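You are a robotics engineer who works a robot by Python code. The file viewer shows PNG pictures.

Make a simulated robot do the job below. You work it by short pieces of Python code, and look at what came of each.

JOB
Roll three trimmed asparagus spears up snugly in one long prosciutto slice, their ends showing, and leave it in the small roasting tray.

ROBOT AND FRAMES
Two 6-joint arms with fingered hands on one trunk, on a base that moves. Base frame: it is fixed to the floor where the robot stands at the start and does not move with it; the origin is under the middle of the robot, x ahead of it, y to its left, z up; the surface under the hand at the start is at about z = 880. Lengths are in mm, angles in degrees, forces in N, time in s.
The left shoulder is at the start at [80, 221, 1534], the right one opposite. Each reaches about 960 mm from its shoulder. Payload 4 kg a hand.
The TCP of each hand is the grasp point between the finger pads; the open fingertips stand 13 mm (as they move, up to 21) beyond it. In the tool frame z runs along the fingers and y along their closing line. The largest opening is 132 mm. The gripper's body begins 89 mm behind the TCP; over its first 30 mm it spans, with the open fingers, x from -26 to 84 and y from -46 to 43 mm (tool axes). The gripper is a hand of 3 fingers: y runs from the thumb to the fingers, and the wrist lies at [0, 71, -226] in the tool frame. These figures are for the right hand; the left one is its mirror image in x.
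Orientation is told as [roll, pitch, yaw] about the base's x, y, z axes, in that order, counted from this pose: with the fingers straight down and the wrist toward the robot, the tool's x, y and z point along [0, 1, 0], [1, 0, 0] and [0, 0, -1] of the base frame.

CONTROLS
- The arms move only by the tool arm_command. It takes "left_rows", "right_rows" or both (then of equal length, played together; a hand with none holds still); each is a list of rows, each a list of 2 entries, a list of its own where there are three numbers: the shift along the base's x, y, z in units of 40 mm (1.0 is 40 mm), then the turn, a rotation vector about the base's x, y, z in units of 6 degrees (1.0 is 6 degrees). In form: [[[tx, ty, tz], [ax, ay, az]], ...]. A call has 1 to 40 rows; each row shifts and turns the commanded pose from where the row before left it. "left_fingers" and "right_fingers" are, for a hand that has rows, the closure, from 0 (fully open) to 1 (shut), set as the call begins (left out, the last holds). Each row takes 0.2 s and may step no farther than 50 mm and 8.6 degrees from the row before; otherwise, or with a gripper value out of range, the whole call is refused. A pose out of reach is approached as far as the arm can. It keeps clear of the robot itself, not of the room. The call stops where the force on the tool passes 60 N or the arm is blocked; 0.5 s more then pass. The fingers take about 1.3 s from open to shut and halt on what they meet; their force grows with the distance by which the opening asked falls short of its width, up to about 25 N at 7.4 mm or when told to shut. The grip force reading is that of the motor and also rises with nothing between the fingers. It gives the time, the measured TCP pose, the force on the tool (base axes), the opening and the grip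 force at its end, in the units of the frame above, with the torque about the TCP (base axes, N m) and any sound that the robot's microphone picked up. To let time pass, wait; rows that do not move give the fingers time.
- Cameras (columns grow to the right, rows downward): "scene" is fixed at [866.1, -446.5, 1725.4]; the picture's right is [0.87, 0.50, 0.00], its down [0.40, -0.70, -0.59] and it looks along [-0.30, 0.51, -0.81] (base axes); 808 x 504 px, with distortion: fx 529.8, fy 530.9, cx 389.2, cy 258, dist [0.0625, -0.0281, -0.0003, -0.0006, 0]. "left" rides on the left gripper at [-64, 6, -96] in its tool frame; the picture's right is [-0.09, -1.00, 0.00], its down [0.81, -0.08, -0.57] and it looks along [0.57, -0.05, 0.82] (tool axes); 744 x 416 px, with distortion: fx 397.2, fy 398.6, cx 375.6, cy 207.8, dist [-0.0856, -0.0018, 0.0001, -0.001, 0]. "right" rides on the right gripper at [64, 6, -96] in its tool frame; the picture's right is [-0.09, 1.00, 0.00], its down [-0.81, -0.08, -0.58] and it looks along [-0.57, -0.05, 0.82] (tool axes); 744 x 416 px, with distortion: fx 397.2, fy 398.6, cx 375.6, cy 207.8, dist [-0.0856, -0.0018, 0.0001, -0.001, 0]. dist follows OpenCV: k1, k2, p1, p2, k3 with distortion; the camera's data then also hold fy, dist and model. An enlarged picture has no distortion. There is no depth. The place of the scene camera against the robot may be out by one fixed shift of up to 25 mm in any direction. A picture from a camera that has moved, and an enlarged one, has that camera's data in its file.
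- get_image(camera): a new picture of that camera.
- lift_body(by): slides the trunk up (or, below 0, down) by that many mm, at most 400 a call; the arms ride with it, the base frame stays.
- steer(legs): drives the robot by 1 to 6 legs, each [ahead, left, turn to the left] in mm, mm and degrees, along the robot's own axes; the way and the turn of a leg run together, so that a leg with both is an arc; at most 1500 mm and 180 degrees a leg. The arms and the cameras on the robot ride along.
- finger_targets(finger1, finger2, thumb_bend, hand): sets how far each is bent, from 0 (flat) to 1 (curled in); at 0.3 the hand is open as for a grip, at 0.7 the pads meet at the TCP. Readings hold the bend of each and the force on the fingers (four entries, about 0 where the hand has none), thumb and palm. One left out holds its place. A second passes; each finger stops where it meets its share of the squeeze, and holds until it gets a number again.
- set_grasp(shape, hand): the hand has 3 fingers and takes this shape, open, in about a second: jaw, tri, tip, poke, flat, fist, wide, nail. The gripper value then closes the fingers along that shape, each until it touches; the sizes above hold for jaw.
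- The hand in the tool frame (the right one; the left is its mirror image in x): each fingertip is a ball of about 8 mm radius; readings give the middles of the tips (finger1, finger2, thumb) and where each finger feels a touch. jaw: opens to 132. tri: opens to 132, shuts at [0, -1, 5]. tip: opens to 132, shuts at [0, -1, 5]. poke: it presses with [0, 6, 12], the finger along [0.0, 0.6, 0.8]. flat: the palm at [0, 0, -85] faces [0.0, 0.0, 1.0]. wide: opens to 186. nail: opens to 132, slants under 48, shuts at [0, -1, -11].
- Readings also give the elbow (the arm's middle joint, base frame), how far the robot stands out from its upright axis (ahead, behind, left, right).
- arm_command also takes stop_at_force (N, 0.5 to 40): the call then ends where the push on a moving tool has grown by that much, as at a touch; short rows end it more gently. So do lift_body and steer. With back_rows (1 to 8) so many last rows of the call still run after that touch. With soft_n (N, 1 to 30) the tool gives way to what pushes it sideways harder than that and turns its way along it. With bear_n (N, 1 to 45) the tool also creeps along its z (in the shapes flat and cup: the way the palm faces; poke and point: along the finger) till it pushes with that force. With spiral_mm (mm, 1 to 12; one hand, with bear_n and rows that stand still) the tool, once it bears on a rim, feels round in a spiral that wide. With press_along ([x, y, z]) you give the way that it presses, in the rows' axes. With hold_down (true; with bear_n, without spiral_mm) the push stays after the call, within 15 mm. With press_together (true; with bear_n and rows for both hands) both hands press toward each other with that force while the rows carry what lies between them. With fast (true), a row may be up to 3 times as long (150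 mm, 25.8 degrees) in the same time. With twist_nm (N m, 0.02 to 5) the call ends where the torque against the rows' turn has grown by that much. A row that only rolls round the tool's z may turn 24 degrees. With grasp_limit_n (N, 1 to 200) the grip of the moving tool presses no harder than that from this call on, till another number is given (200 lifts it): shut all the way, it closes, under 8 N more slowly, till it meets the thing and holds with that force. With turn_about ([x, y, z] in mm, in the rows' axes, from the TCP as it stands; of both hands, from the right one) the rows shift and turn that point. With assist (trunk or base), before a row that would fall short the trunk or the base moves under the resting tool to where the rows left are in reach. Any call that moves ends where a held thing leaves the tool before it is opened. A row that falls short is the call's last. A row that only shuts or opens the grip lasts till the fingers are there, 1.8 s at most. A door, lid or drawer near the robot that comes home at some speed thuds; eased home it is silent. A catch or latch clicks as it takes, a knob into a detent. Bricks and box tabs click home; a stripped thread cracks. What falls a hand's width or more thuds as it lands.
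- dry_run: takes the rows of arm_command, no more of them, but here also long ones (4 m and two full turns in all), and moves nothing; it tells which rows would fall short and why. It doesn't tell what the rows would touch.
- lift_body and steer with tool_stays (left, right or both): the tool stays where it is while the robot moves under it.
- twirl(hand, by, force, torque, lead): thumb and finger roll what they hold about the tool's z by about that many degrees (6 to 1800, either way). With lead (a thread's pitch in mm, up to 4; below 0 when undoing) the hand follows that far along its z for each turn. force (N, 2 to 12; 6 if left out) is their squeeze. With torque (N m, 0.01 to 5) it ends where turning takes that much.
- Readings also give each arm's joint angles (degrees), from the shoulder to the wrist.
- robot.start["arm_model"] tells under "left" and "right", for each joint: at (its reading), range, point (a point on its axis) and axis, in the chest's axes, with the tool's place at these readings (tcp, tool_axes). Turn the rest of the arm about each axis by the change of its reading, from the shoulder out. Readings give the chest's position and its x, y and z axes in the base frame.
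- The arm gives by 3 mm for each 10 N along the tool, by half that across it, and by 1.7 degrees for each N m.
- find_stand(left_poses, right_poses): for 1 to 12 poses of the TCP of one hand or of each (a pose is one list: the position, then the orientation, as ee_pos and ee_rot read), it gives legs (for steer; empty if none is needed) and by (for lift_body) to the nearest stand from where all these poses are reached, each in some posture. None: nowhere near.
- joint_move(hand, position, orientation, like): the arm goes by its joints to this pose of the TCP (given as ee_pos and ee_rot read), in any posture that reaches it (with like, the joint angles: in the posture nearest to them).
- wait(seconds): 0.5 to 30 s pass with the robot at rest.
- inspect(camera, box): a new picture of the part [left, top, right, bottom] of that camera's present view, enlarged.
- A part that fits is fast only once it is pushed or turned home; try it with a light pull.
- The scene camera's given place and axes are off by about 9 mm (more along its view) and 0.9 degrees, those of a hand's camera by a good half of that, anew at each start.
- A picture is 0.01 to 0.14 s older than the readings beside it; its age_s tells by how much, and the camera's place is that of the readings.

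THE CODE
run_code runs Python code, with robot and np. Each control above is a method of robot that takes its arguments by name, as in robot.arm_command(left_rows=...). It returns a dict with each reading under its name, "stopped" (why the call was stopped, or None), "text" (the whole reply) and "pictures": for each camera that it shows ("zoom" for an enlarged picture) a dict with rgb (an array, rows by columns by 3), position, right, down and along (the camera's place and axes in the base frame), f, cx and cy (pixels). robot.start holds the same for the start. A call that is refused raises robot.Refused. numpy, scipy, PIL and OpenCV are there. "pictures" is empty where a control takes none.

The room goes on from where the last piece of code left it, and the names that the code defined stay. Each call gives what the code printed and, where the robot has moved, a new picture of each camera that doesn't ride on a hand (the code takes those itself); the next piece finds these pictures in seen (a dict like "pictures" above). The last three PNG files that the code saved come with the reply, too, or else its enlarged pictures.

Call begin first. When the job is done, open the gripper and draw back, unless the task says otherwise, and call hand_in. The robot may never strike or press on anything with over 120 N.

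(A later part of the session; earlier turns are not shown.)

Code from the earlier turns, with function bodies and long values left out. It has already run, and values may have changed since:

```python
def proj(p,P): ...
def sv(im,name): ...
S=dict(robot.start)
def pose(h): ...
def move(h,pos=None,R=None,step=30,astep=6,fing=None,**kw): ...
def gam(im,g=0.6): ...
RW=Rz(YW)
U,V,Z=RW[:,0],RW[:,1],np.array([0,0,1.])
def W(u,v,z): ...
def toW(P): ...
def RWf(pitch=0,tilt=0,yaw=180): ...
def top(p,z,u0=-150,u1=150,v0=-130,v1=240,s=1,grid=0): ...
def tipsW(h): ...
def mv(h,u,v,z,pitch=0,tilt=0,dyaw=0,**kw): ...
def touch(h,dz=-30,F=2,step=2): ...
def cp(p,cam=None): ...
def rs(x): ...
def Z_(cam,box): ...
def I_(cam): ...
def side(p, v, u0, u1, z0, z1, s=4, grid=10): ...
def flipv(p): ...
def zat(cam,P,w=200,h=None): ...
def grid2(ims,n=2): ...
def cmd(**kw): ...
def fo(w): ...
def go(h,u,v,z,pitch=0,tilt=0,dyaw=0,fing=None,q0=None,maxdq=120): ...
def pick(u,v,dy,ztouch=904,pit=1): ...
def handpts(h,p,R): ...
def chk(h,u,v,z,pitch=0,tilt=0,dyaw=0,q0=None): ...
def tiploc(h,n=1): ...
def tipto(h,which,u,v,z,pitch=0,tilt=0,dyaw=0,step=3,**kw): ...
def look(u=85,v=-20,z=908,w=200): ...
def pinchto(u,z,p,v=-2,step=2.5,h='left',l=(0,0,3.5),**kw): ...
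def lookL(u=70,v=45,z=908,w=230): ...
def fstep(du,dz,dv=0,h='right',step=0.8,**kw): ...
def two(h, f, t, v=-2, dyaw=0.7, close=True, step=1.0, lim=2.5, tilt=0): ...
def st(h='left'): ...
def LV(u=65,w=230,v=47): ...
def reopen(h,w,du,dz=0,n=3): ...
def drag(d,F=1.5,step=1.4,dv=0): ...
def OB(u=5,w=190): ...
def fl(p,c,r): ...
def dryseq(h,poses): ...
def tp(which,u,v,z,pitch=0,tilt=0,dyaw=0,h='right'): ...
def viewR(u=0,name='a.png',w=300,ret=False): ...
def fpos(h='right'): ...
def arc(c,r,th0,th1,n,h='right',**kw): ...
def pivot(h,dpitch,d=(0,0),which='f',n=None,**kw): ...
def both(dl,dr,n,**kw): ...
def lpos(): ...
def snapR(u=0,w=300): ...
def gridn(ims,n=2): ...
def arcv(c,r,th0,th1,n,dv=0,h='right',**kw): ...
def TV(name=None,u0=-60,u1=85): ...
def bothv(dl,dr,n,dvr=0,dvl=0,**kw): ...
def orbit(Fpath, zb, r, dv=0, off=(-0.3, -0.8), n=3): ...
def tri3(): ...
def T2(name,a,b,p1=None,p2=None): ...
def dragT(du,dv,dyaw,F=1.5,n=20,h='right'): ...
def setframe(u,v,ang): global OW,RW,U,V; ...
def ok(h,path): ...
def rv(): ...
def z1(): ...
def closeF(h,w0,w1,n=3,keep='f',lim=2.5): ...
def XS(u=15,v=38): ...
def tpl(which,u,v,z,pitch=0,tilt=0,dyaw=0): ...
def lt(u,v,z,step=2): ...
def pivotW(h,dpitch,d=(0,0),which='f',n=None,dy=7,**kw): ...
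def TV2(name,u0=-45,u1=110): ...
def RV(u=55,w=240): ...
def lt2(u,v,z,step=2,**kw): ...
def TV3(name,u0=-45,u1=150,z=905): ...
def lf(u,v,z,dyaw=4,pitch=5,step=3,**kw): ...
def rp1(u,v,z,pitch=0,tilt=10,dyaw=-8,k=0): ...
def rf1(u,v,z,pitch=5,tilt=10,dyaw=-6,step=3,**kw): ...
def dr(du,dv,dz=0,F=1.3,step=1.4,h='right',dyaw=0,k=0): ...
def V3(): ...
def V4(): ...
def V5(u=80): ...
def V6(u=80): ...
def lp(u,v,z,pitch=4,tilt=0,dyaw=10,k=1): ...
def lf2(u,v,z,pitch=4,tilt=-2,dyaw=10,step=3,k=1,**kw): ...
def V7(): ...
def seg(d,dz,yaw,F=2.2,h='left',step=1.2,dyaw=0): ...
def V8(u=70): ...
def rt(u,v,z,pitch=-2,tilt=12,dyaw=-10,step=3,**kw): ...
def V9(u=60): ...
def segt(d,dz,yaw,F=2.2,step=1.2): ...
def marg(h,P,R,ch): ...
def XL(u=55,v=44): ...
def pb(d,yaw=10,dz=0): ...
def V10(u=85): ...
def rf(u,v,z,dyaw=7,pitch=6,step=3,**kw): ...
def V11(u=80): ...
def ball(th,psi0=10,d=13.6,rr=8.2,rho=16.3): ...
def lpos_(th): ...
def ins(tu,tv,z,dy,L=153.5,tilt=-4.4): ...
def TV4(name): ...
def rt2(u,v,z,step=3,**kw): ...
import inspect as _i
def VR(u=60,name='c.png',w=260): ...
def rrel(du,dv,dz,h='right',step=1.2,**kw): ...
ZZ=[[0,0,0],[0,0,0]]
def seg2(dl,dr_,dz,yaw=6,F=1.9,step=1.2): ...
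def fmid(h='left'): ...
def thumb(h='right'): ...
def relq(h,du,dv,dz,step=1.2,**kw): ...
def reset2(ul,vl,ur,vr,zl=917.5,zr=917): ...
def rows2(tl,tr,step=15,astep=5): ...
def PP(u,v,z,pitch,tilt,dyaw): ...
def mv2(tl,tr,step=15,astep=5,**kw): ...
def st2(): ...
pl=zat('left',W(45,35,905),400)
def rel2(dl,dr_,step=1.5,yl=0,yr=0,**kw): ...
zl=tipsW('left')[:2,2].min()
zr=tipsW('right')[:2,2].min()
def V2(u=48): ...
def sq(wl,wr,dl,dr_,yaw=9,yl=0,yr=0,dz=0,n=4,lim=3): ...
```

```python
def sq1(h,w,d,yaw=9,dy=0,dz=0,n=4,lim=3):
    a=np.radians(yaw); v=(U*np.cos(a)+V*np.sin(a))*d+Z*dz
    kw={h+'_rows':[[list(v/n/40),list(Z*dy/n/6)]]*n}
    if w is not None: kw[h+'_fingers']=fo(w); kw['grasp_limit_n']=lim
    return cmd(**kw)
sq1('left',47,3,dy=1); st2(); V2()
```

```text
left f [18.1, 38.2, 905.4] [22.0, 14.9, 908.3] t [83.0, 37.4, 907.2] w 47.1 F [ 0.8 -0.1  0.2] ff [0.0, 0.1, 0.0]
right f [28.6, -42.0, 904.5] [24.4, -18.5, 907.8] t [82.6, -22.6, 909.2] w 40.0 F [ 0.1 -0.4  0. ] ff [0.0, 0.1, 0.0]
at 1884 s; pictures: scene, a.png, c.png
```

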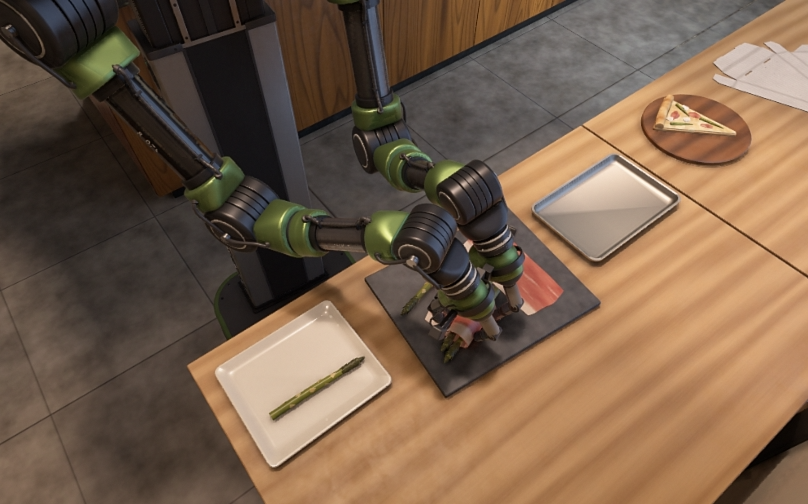

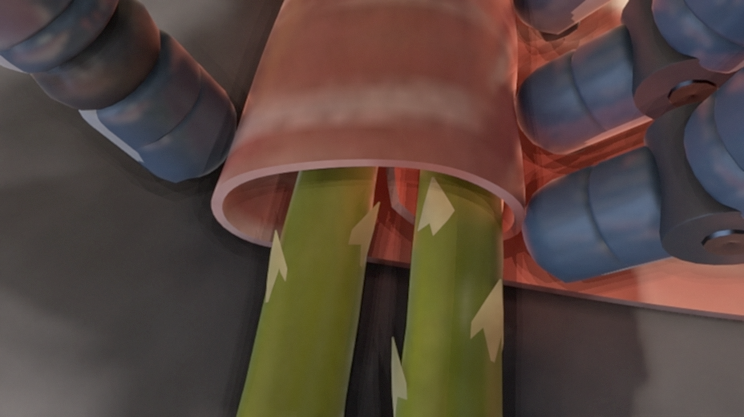

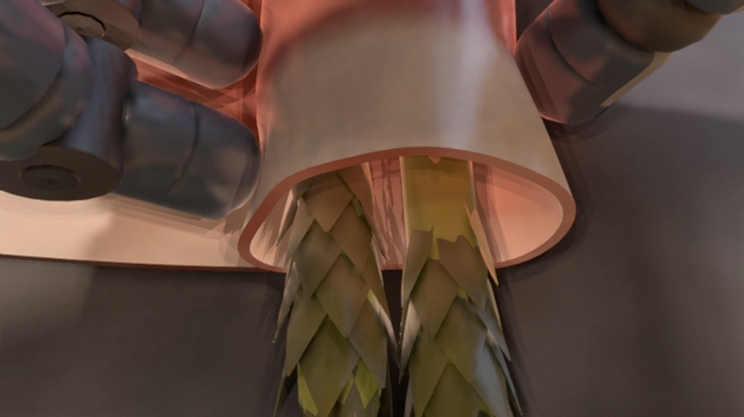

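```python
a=np.radians(9); c,s=np.cos(a),np.sin(a)
rel2((3.5*c,3.5*s,0),(7*c,7*s,0),yl=0.5,yr=2,n=8,left_fingers=fo(43),grasp_limit_n=3); st2(); V2(54); TV3('b.png')
```

```text
left f [22.4, 36.1, 905.7] [27.0, 13.3, 908.2] t [79.9, 34.2, 906.9] w 38.6 F [-0.1 -0.   0.4] ff [0.0, 0.0, 0.0]
right f [38.8, -41.1, 904.9] [34.0, -17.0, 906.9] t [88.8, -18.7, 908.6] w 36.5 F [ 0.4  0.1 -0.5] ff [0.0, 0.0, 0.0]
at 1886 s; pictures: scene, a.png, c.png, b.png
```

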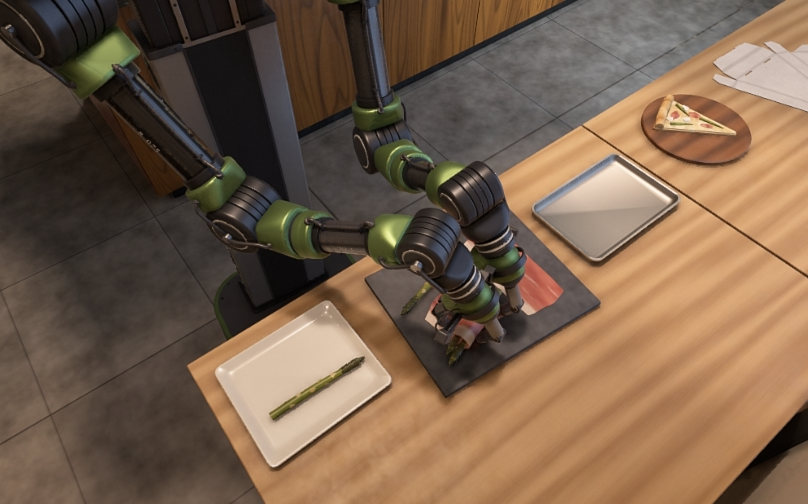

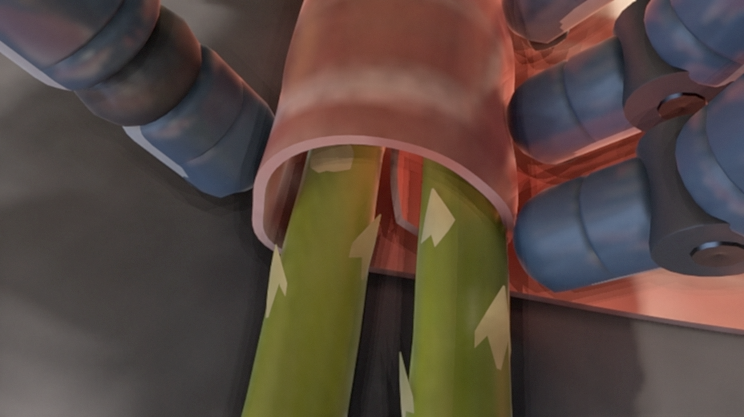

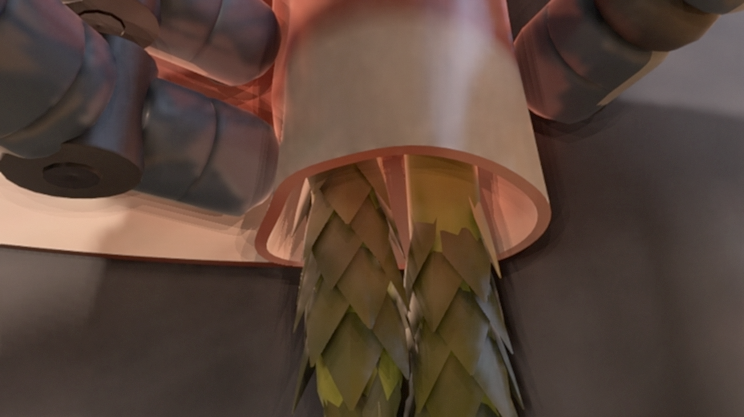

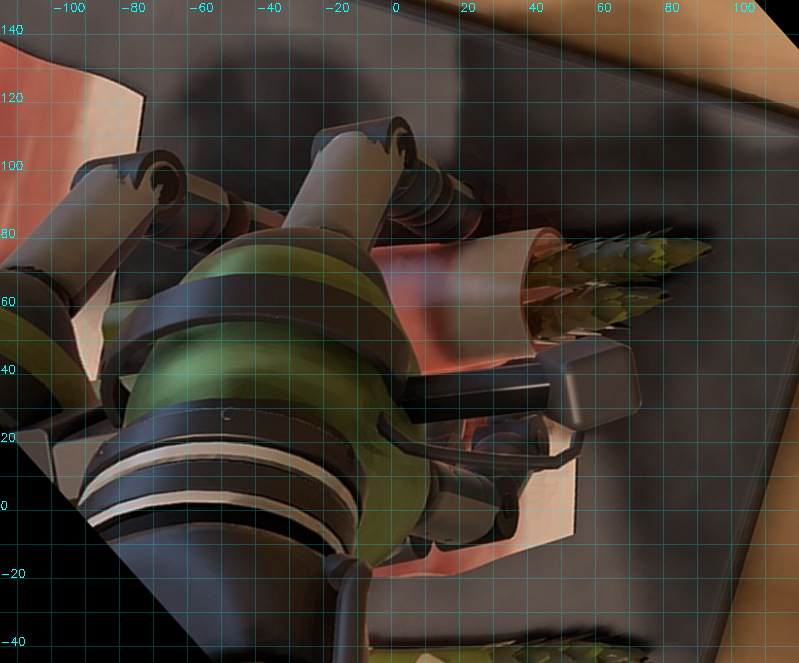

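```python
rel2((3.5*c,3.5*s,0),(2*c,2*s,0),n=8); st2(); V2(56)
```

```text
left f [27.2, 37.5, 906.9] [31.8, 14.6, 909.4] t [84.7, 35.5, 908.1] w 38.6 F [-0.3  0.   0.6] ff [0.0, 0.1, 0.0]
right f [39.8, -40.2, 904.3] [35.0, -16.2, 906.3] t [89.8, -17.9, 908.0] w 36.4 F [-1.  -0.  -0.3] ff [0.0, 0.0, 0.1]
at 1888 s; pictures: scene, a.png, c.png
```

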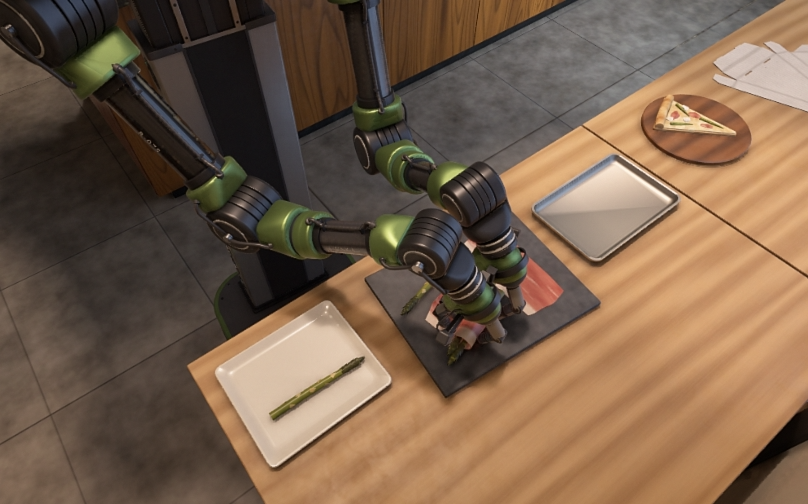

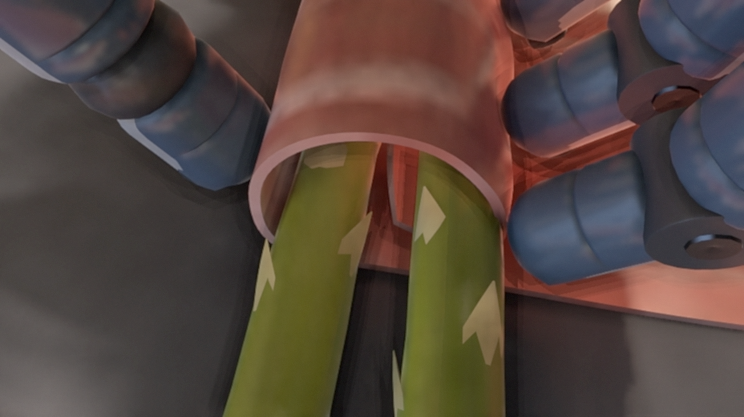

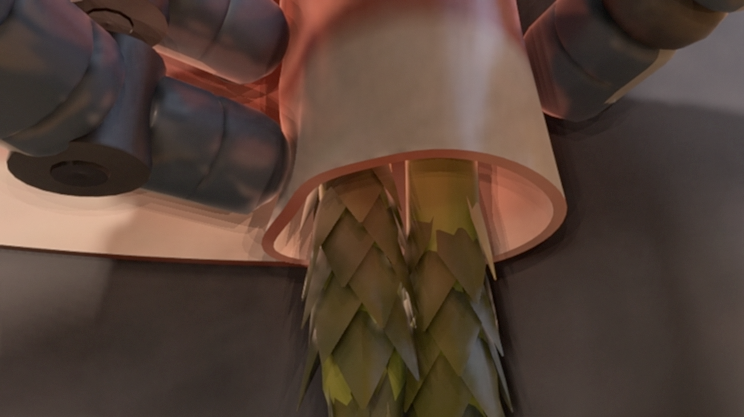

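```python
sq1('left',58,-1,n=5); st2()
relq('left',0,0,12,3); relq('left',0,3,28,7)
mv('left',45,110,970,0,-25,10,step=15,fing=0.0); mv('left',35,160,930,0,-42,12,step=15)
sv(XL(56,44),'a.png'); TV3('b.png'); pr=zat('right',W(62,-45,908),330); sv(gam(flipv(pr),0.8),'c.png'); st('right')
```

```text
left f [17.4, 36.7, 905.6] [21.5, 12.7, 909.0] t [93.7, 36.3, 907.1] w 57.7 F [ 0.5 -0.1  0.6] ff [0.0, 0.0, 0.0]
right f [39.7, -39.9, 904.3] [34.9, -15.8, 906.3] t [89.8, -17.5, 908.0] w 36.4 F [-0.5 -0.1  0.1] ff [0.0, 0.1, 0.0]
right thumb [ 90.1 -17.3 908.3] fing [ 37.7 -27.6 905.6] w 36.4 gf 0.1 F [-0.9  0.   0.4] ff [0.1, 0.0, 0.0]
at 1896 s; pictures: scene, a.png, b.png, c.png
```

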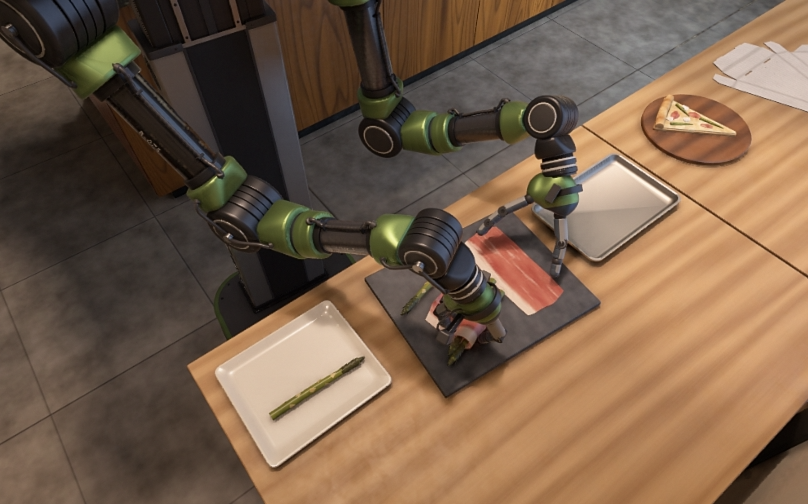

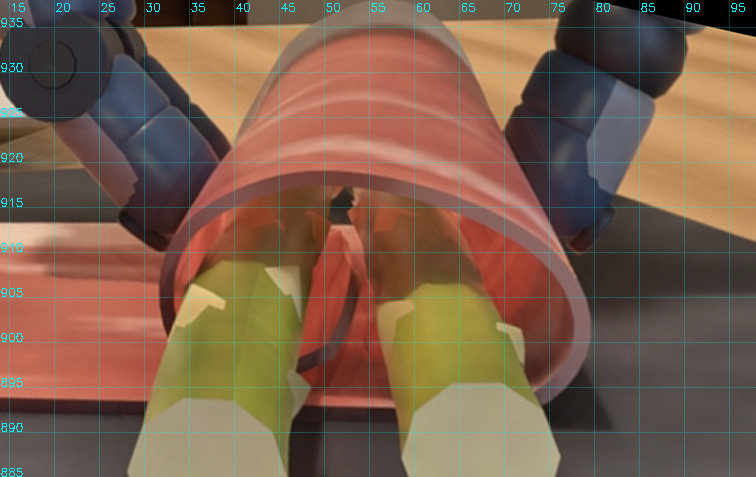

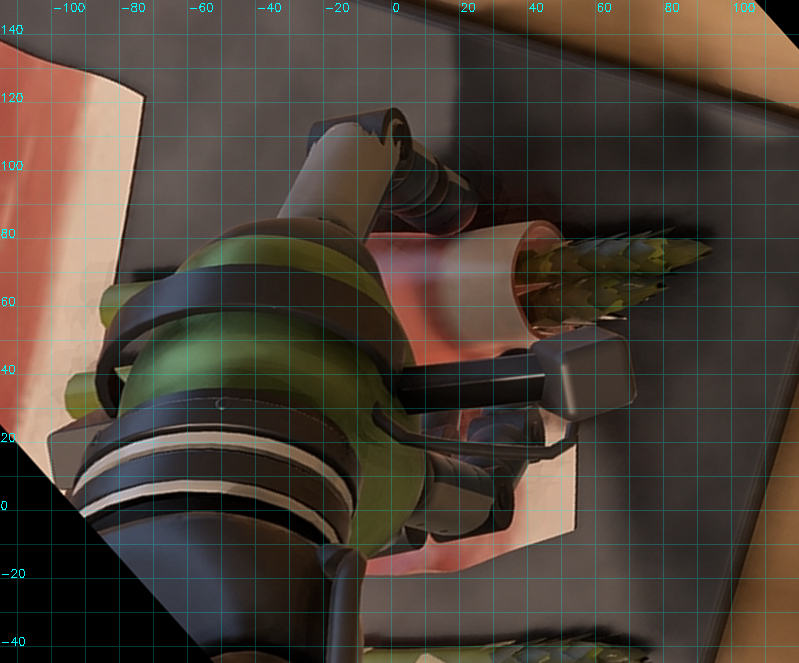

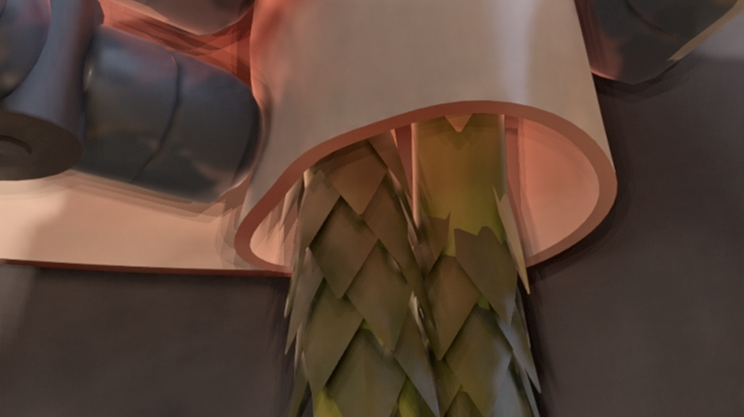

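```python
sq1('right',32,-2.5,yaw=11,n=6); st('right')
cmd(right_rows=[ZZ]*8); st('right')
sv(XL(56,44),'a.png'); pr=zat('right',W(62,-45,908),380); sv(gam(flipv(pr),0.8),'c.png')
```

```text
right thumb [ 86.2 -19.5 907.4] fing [ 39.  -27.2 905.6] w 30.2 gf 1.2 F [ 1.3 -0.2  1.2] ff [0.1, 0.1, 0.0]
right thumb [ 86.7 -18.4 906.4] fing [ 38.9 -27.3 905.4] w 30.2 gf 0.8 F [1.  0.3 1.9] ff [0.0, 0.0, 0.0]
at 1899 s; pictures: scene, a.png, c.png
```

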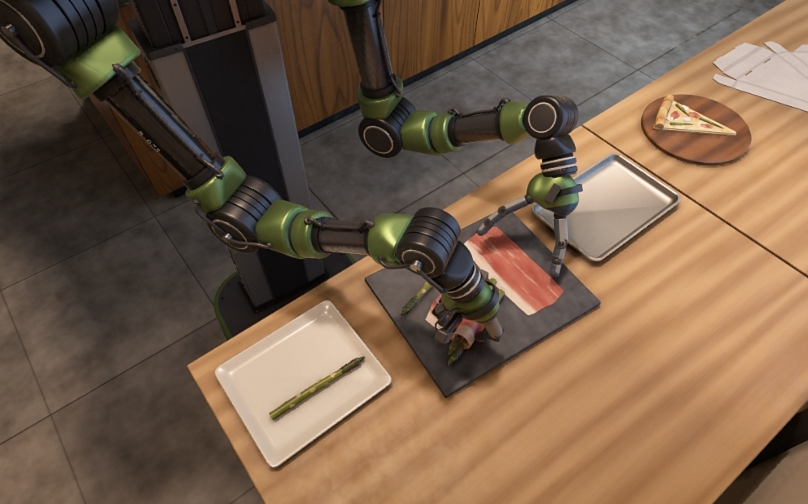

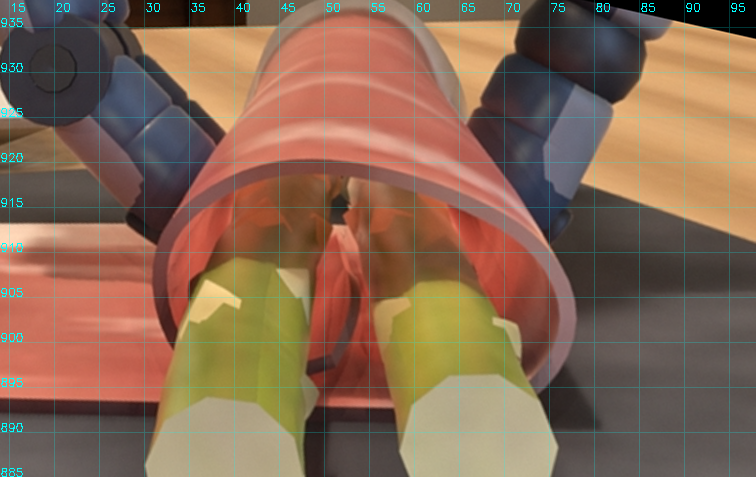

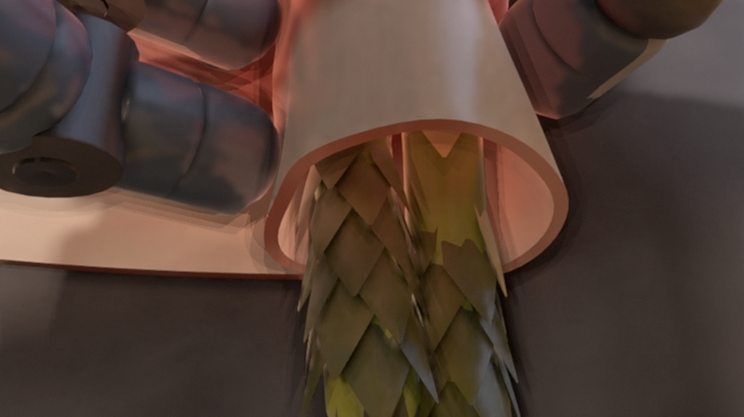

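```python
mv('left',-10,120,975,0,-15,6,step=20,fing=fo(36)); mv('left',-52,86,950,2,-3,2,step=15); st('left')
ps=Z_('scene',[370,230,550,400]); sv(top(ps,900.5,-90,60,-110,135,s=3.2,grid=10),'b.png')
pl=I_('left'); sv(top(pl,900.5,-90,-10,-20,130,s=5,grid=10),'a.png')
```

```text
left thumb [-24.9  85.9 942.9] fing [-78.8  84.1 943.9] w 36.1 gf 0.0 F [ 1.  -0.2  0.3] ff [0.0, 0.0, 0.0]
at 1902 s; pictures: scene, b.png, a.png
```

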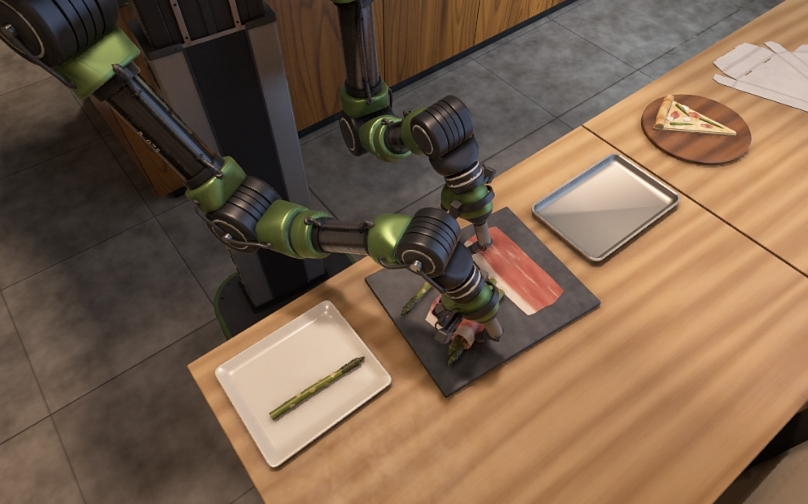

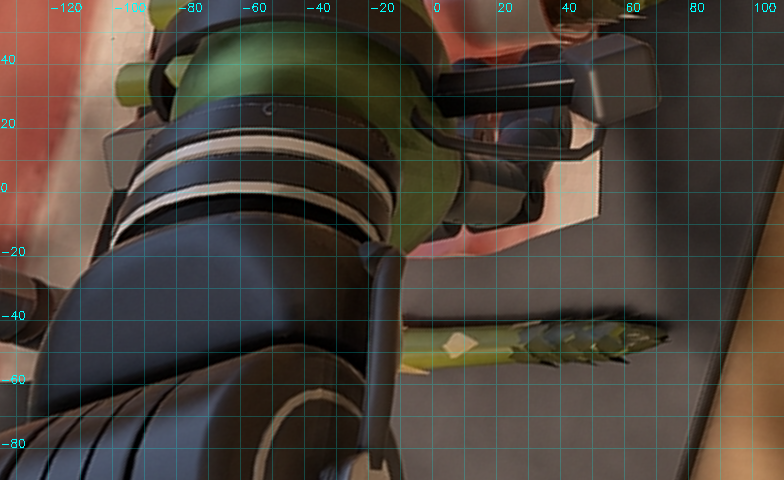

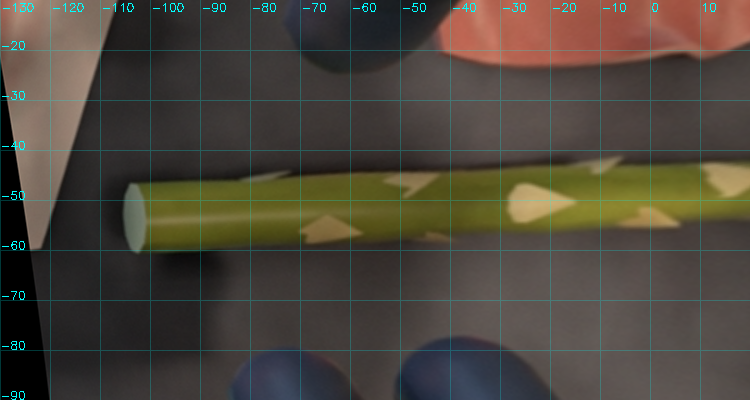

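```python
mv('left',-52.5,82.5,916,3,-3,2.8,step=6,stop_at_force=3); st('left')
r=touch('left',-12,2.5,1.0); st('left'); print(tipsW('left').round(1))
```

```text
left thumb [-24.6  83.6 911.9] fing [-78.4  81.4 914.2] w 36.1 gf 0.0 F [ 0.2 -0.7  0.3] ff [0.1, 0.0, 0.1]
NOTE: ["stopped in row 12 (left hand): the force on the tool changed by as much as was asked; the commanded pose now lies on the row's line, as far along as the tool go"]
left thumb [-24.7  80.9 903.6] fing [-78.   78.6 905.5] w 36.1 gf 0.1 F [0.1 0.2 1.1] ff [0.0, 0.0, 0.2]
[[-78.2  90.5 904.4]
 [-77.9  66.8 906.6]
 [-24.7  80.9 903.6]]
at 1907 s; pictures: scene
```

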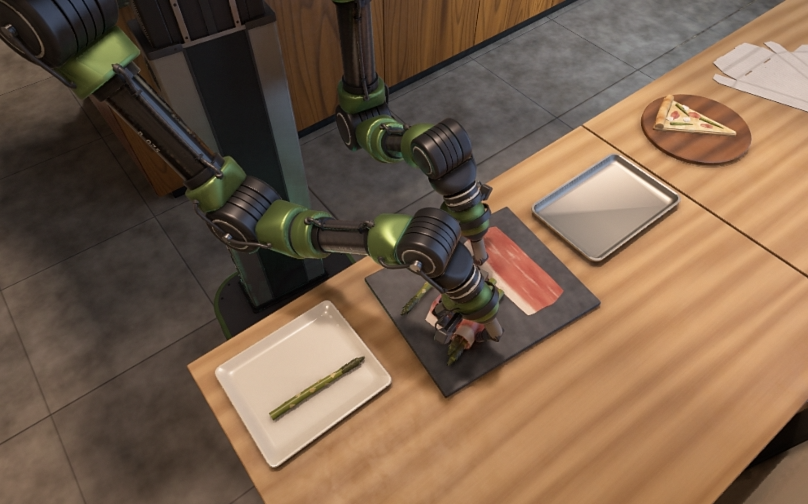

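```python
relq('left',0,2.5,3,1.5)
p=toW(pose('left')[0]); mv('left',-52.5,82.5,p[2],0,-2,2.8,step=2); print(tipsW('left').round(1))
r=touch('left',-8,2.5,0.8); st('left'); print(tipsW('left').round(1), toW(pose('left')[0]))
pl=zat('left',W(-52,82,901),420); sv(gam(flipv(pl),0.8),'a.png')
```

```text
[[-79.1  92.9 905.1]
 [-78.6  69.1 906.9]
 [-25.5  83.8 907.3]]
NOTE: ["stopped in row 9 (left hand): the force on the tool changed by as much as was asked; the commanded pose now lies on the row's line, as far along as the tool got"]
left thumb [-25.6  82.2 903.6] fing [-78.9  79.3 902.3] w 36.1 gf 0.1 F [-0.2  1.1  0.6] ff [0.4, 0.1, 0.0]
[[-79.1  91.2 901.4]
 [-78.6  67.5 903.2]
 [-25.6  82.2 903.6]] [-52.8  81.  907.3]
at 1911 s; pictures: scene, a.png
```

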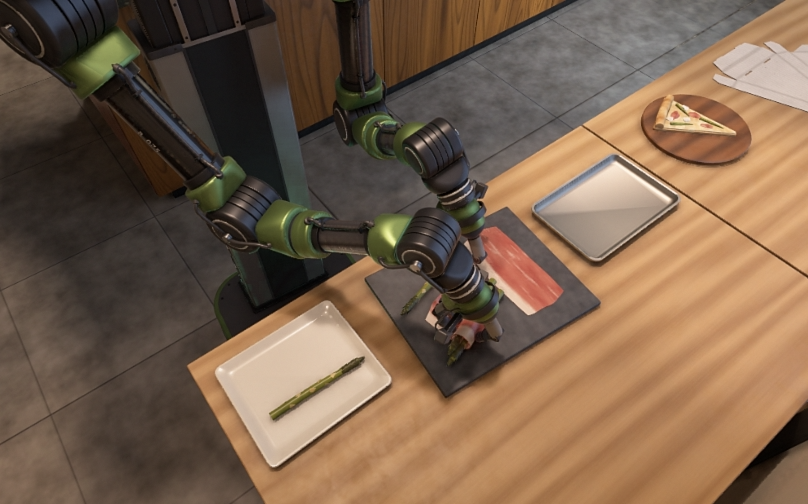

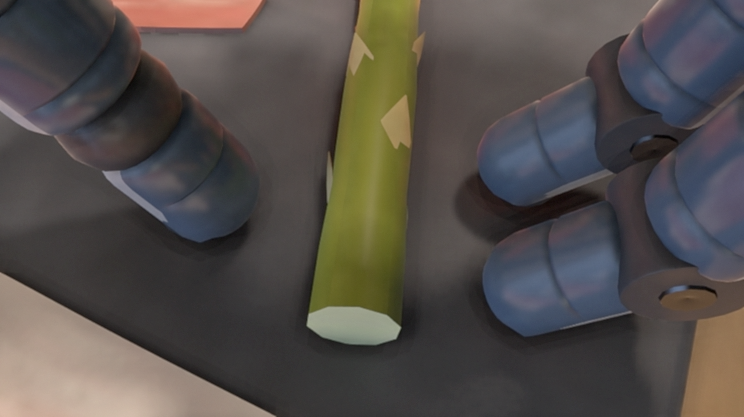

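```python
cmd(left_rows=[[[0,0,0.3/40],[0,0,0]]]+[ZZ]*11,left_fingers=1.0,grasp_limit_n=6); st('left'); print(tipsW('left').round(1))
cmd(left_rows=[ZZ]*4); st('left')
relq('left',0,0,8,1.5); st('left'); relq('left',0,0,17,3); st('left'); st('right')
pl=I_('left'); sv(gam(flipv(pl),0.8),'a.png')
ps=Z_('scene',[370,230,550,400]); sv(gam(ps['rgb'],0.8),'b.png')
```

```text
left thumb [-40.7  81.6 903.9] fing [-66.3  80.5 902.8] w 9.1 gf 6.3 F [-0.   0.5  0.3] ff [3.1, 3.2, 6.1]
[[-67.5  92.5 902.4]
 [-65.1  68.4 903.3]
 [-40.7  81.6 903.9]]
left thumb [-40.7  81.6 903.9] fing [-66.3  80.5 902.8] w 9.1 gf 5.8 F [ 0.7  0.4 -0.5] ff [3.1, 3.2, 6.1]
left thumb [-41.3  83.5 910.2] fing [-67.   82.4 909.1] w 9.1 gf 6.0 F [ 1.4 -0.  -0.6] ff [3.0, 2.8, 5.9]
left thumb [-40.7  81.1 927.4] fing [-66.3  80.  926.3] w 9.1 gf 5.9 F [0.4 0.8 0.4] ff [3.1, 2.9, 5.9]
right thumb [ 86.7 -18.6 906.2] fing [ 38.9 -27.5 905.2] w 30.1 gf 0.7 F [0.3 0.6 0.6] ff [0.0, 0.1, 0.0]
at 1918 s; pictures: scene, a.png, b.png
```

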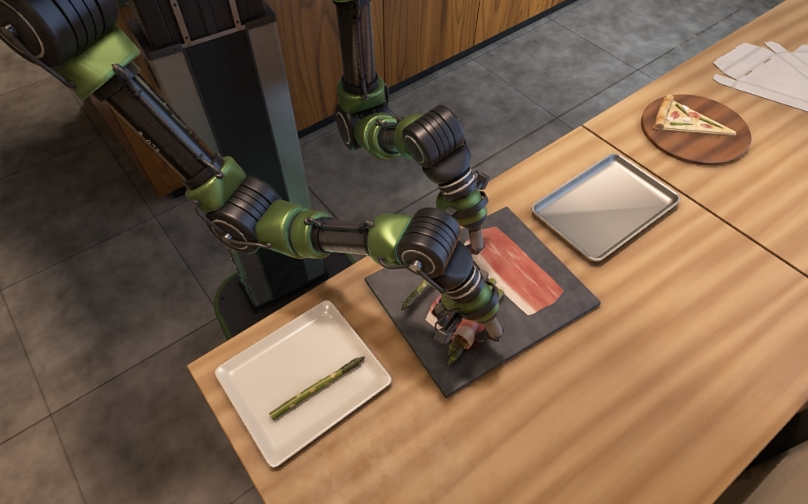

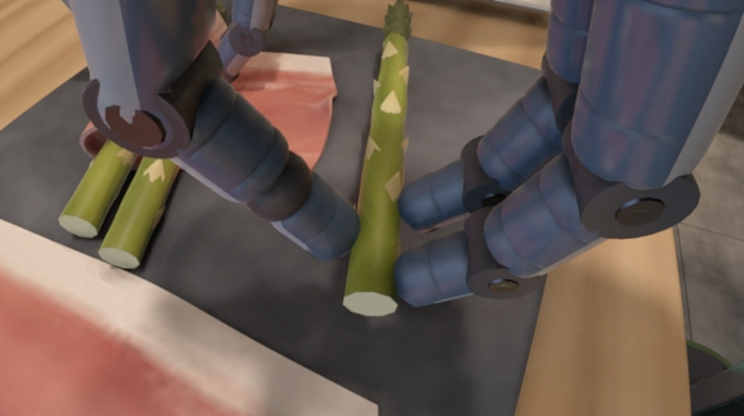

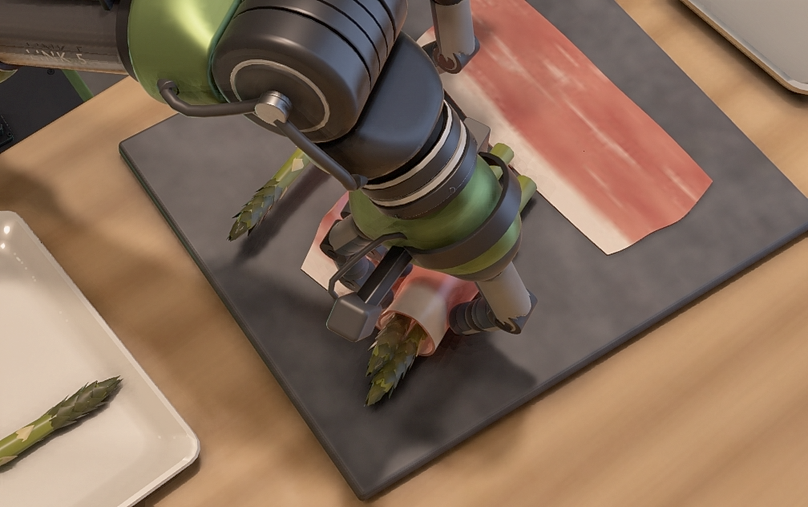

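```python
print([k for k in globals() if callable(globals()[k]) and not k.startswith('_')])
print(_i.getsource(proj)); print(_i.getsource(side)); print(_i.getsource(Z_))
P,R=pose('left'); print(toW(P))
sv(side(ps,-73.5,-80,-10,890,950,s=9,grid=5),'a.png')
pl=Z_('left',[250,300,450,416]); sv(side(pl,-73.5,-80,-10,890,950,s=9,grid=5),'b.png')
```

```text
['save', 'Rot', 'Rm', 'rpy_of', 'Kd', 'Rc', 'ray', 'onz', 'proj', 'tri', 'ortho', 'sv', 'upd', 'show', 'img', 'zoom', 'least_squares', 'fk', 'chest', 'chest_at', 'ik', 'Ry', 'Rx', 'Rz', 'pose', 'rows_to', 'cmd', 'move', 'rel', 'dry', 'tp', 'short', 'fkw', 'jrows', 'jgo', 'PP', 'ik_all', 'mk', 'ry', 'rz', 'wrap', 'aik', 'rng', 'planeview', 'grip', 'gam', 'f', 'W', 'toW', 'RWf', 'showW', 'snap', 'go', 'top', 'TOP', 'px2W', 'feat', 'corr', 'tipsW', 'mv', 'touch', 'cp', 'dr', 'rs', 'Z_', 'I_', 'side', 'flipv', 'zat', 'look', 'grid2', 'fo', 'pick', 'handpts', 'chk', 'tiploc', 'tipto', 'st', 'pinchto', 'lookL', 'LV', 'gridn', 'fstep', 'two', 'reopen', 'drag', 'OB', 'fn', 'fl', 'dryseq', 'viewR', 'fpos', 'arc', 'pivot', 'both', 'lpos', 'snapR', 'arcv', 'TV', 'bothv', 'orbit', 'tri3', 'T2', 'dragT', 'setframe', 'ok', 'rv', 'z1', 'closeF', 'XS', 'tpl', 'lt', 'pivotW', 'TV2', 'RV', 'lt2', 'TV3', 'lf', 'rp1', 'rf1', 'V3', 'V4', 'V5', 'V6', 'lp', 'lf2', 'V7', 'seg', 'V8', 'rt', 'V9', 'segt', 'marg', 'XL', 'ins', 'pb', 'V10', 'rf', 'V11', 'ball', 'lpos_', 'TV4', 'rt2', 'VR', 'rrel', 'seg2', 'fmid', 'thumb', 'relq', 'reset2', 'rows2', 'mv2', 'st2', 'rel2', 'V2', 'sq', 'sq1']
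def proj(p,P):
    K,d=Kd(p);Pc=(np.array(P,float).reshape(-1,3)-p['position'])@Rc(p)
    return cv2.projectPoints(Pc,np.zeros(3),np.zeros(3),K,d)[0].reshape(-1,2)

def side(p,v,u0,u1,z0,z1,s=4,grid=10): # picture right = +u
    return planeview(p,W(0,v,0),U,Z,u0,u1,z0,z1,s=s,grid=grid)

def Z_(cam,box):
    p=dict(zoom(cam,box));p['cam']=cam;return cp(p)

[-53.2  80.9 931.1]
at 1918 s; pictures: a.png, b.png
```

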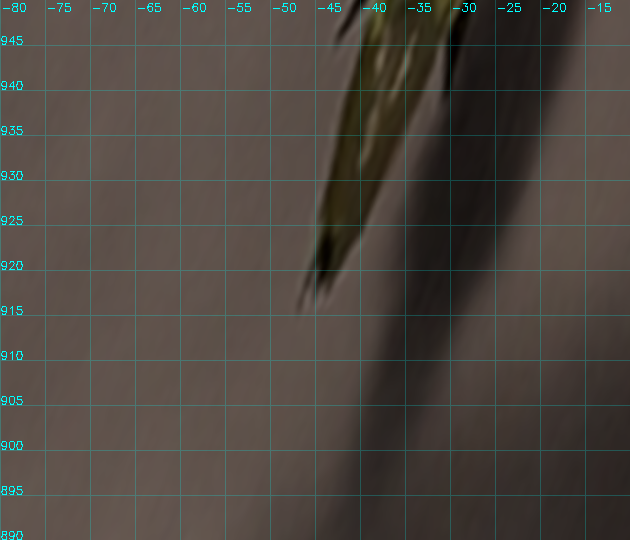

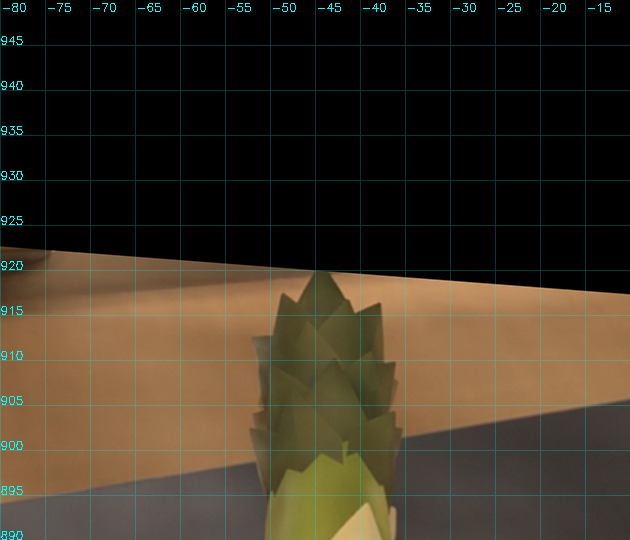

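```python
def gu(v): return 52.5-(v-44)*0.137
def INS(tv,z,dy,du=0,tilt=-3.3): return ins(gu(tv)+du,tv,z+7,dy,L=154.6,tilt=tilt)
for dy0 in (8,10,12,14):
    path=[(W(-52,120,965),RWf(0,-3,186)),INS(64,950,dy0),INS(64,914,dy0),INS(30,914,8),INS(-20,914,7.6),INS(-82,914,7.6)]
    print(dy0,ok('left',path))
```

```text
8 (11, 'left hand would fall short: row 5 (row 5: joint 6 at its end (1 is at the shoulder); short by 22.0 mm and 0.0 degrees; another posture of the arm reaches the last pose; w')
10 (11, 'every row is in reach')
12 (11, 'every row is in reach')
14 (11, 'every row is in reach')
at 1918 s; pictures: scene
```

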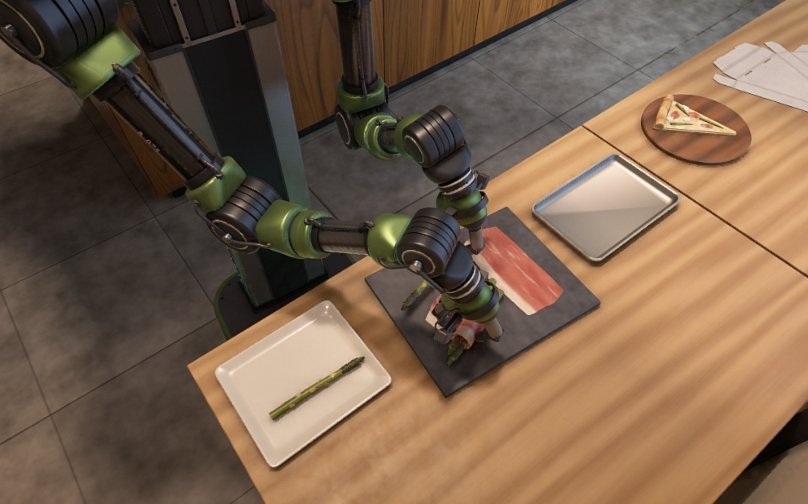

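```python
print(ok('left',[PP(-55,130,955,0,-3,7),PP(-55,218,955,0,-3,13),INS(66,948,11.5)]))
move('left',*PP(-55,130,955,0,-3,7),step=12,astep=2); move('left',*PP(-55,218,955,0,-3,13),step=14,astep=2)
move('left',*INS(66,945,11.5),step=12,astep=2); move('left',*INS(64,920,11.5),step=5,stop_at_force=3); st('left'); print(toW(pose('left')[0]))
pl=Z_('left',[230,270,490,416]); sv(gam(flipv(pl),0.8),'a.png'); TV3('b.png',z=915)
```

```text
(6, 'every row is in reach')
left thumb [ 32.5 219.  922.2] fing [  5.7 213.  921.8] w 9.1 gf 6.2 F [-0.6 -0.1 -0.3] ff [3.0, 3.0, 6.1]
[ 18.6 216.  926.4]
at 1926 s; pictures: scene, a.png, b.png
```

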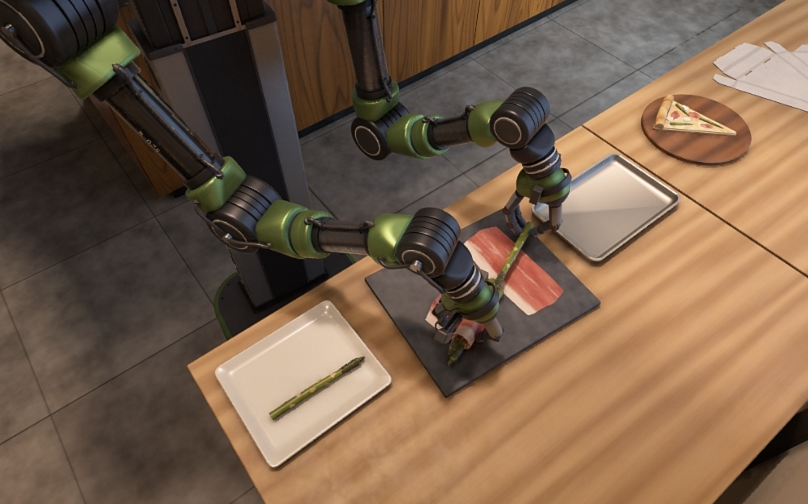

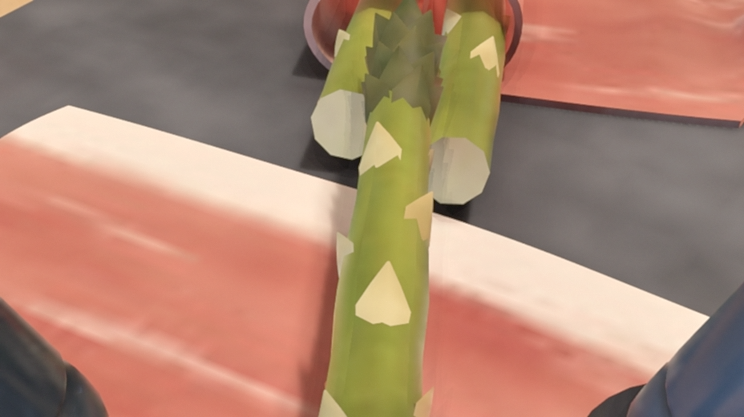

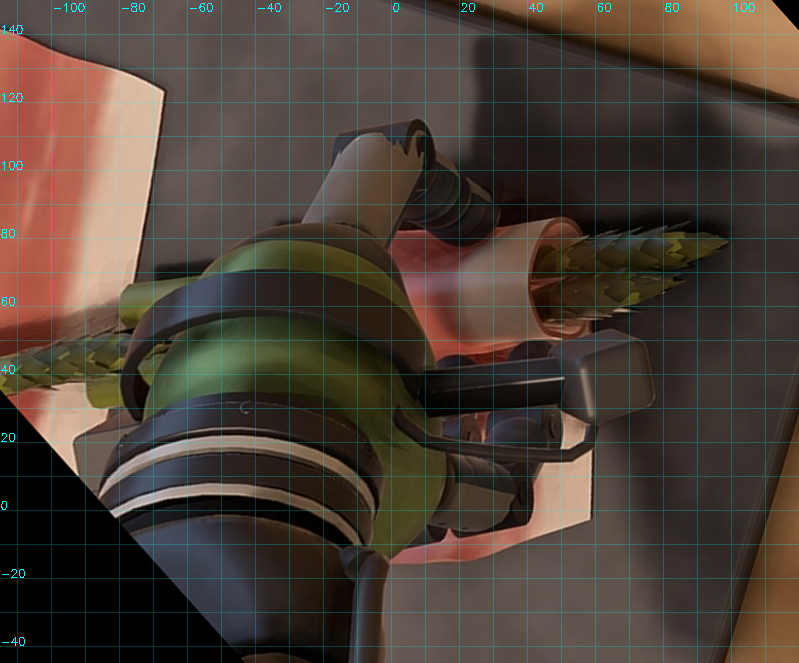

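```python
def TIP():
    P,R=pose('left'); return toW(P+R@tipL)
P0,R0_=INS(64,920,11.5); tipL=R0_.T@(W(gu(64),64,920)-P0)
move('left',*INS(60,913.3,11),step=2,stop_at_force=2.5); print(TIP())
pl=Z_('left',[230,270,490,416]); sv(gam(flipv(pl),0.8),'a.png')
move('left',*INS(28,913.3,9),step=3,stop_at_force=2.5); print(TIP()); st('left'); st('right')
pl=Z_('left',[230,270,490,416]); sv(gam(flipv(pl),0.8),'b.png')
pr=zat('right',W(62,-45,908),420); sv(gam(flipv(pr),0.8),'c.png')
```

```text
[ 50.7  60.2 914.7]
[ 53.4  26.5 913.7]
left thumb [ 42.1 181.4 916.9] fing [ 15.1 176.5 916.5] w 9.1 gf 6.2 F [1.  0.6 0.5] ff [3.1, 2.5, 6.0]
right thumb [ 86.6 -18.4 906.2] fing [ 38.8 -27.3 905.2] w 30.1 gf 0.2 F [ 0.7 -0.5  0.1] ff [0.1, 0.1, 0.1]
at 1930 s; pictures: scene, a.png, b.png, c.png
```

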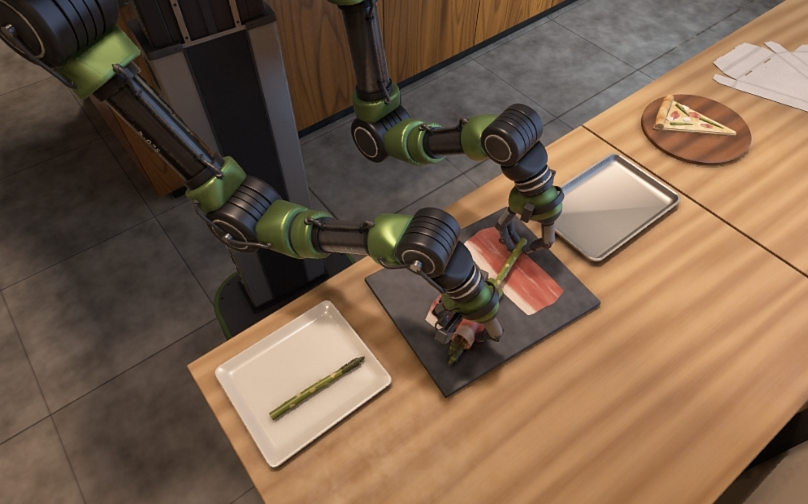

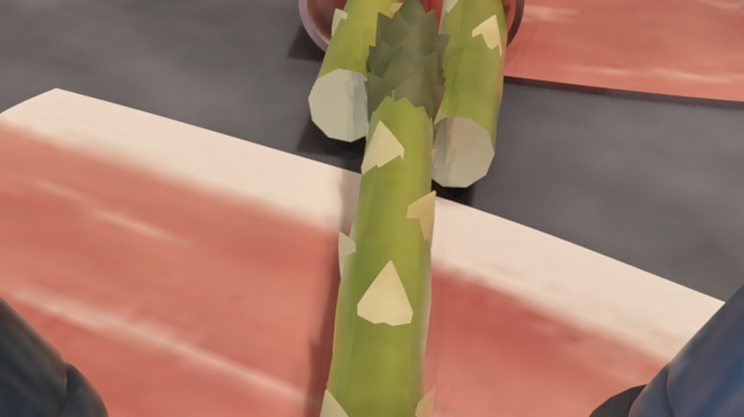

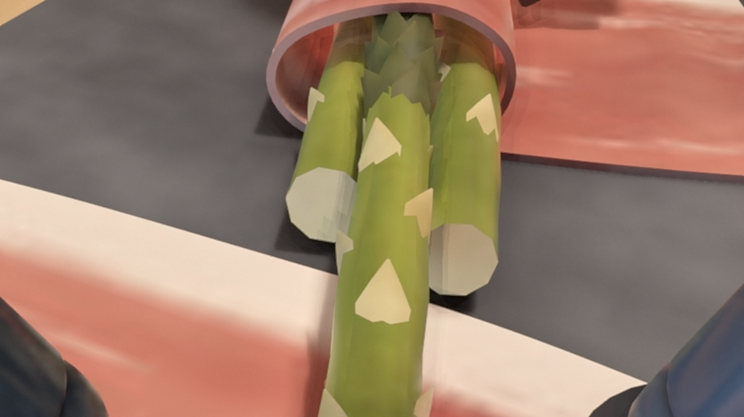

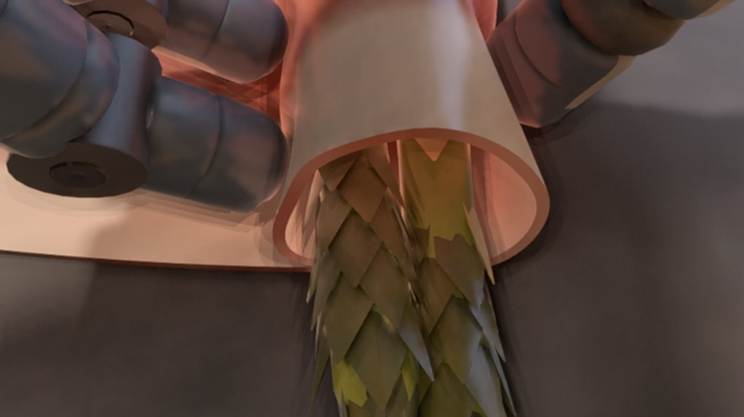

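```python
move('left',*INS(-12,914.3,8,du=1),step=3.5,stop_at_force=2.5); print(TIP()); st('left')
pl=Z_('left',[210,240,510,416]); sv(gam(flipv(pl),0.8),'a.png')
move('left',*INS(-50,915,7.6,du=0.5,tilt=-2.8),step=3.5,stop_at_force=2.5); print(TIP()); st('left'); st('right')
pl=Z_('left',[170,180,550,416]); sv(gam(flipv(pl),0.8),'b.png')
pr=zat('right',W(62,-45,908),420); sv(gam(flipv(pr),0.8),'c.png')
```

```text
[ 61.9 -11.9 912.1]
left thumb [ 53.6 143.2 914.9] fing [ 26.5 138.8 914.2] w 9.2 gf 6.1 F [-0.4  0.1  0. ] ff [2.9, 3.0, 5.8]
[ 65.7 -50.4 915.3]
left thumb [ 57.3 104.6 919.6] fing [ 31.4 100.6 918.9] w 9.8 gf 6.3 F [ 0.3  0.1 -0.3] ff [4.1, 3.0, 6.4]
right thumb [ 86.6 -18.5 906.4] fing [ 38.8 -27.4 905.4] w 30.1 gf 0.6 F [0.7 0.  1.1] ff [0.0, 0.0, 0.0]
at 1936 s; pictures: scene, a.png, b.png, c.png
```

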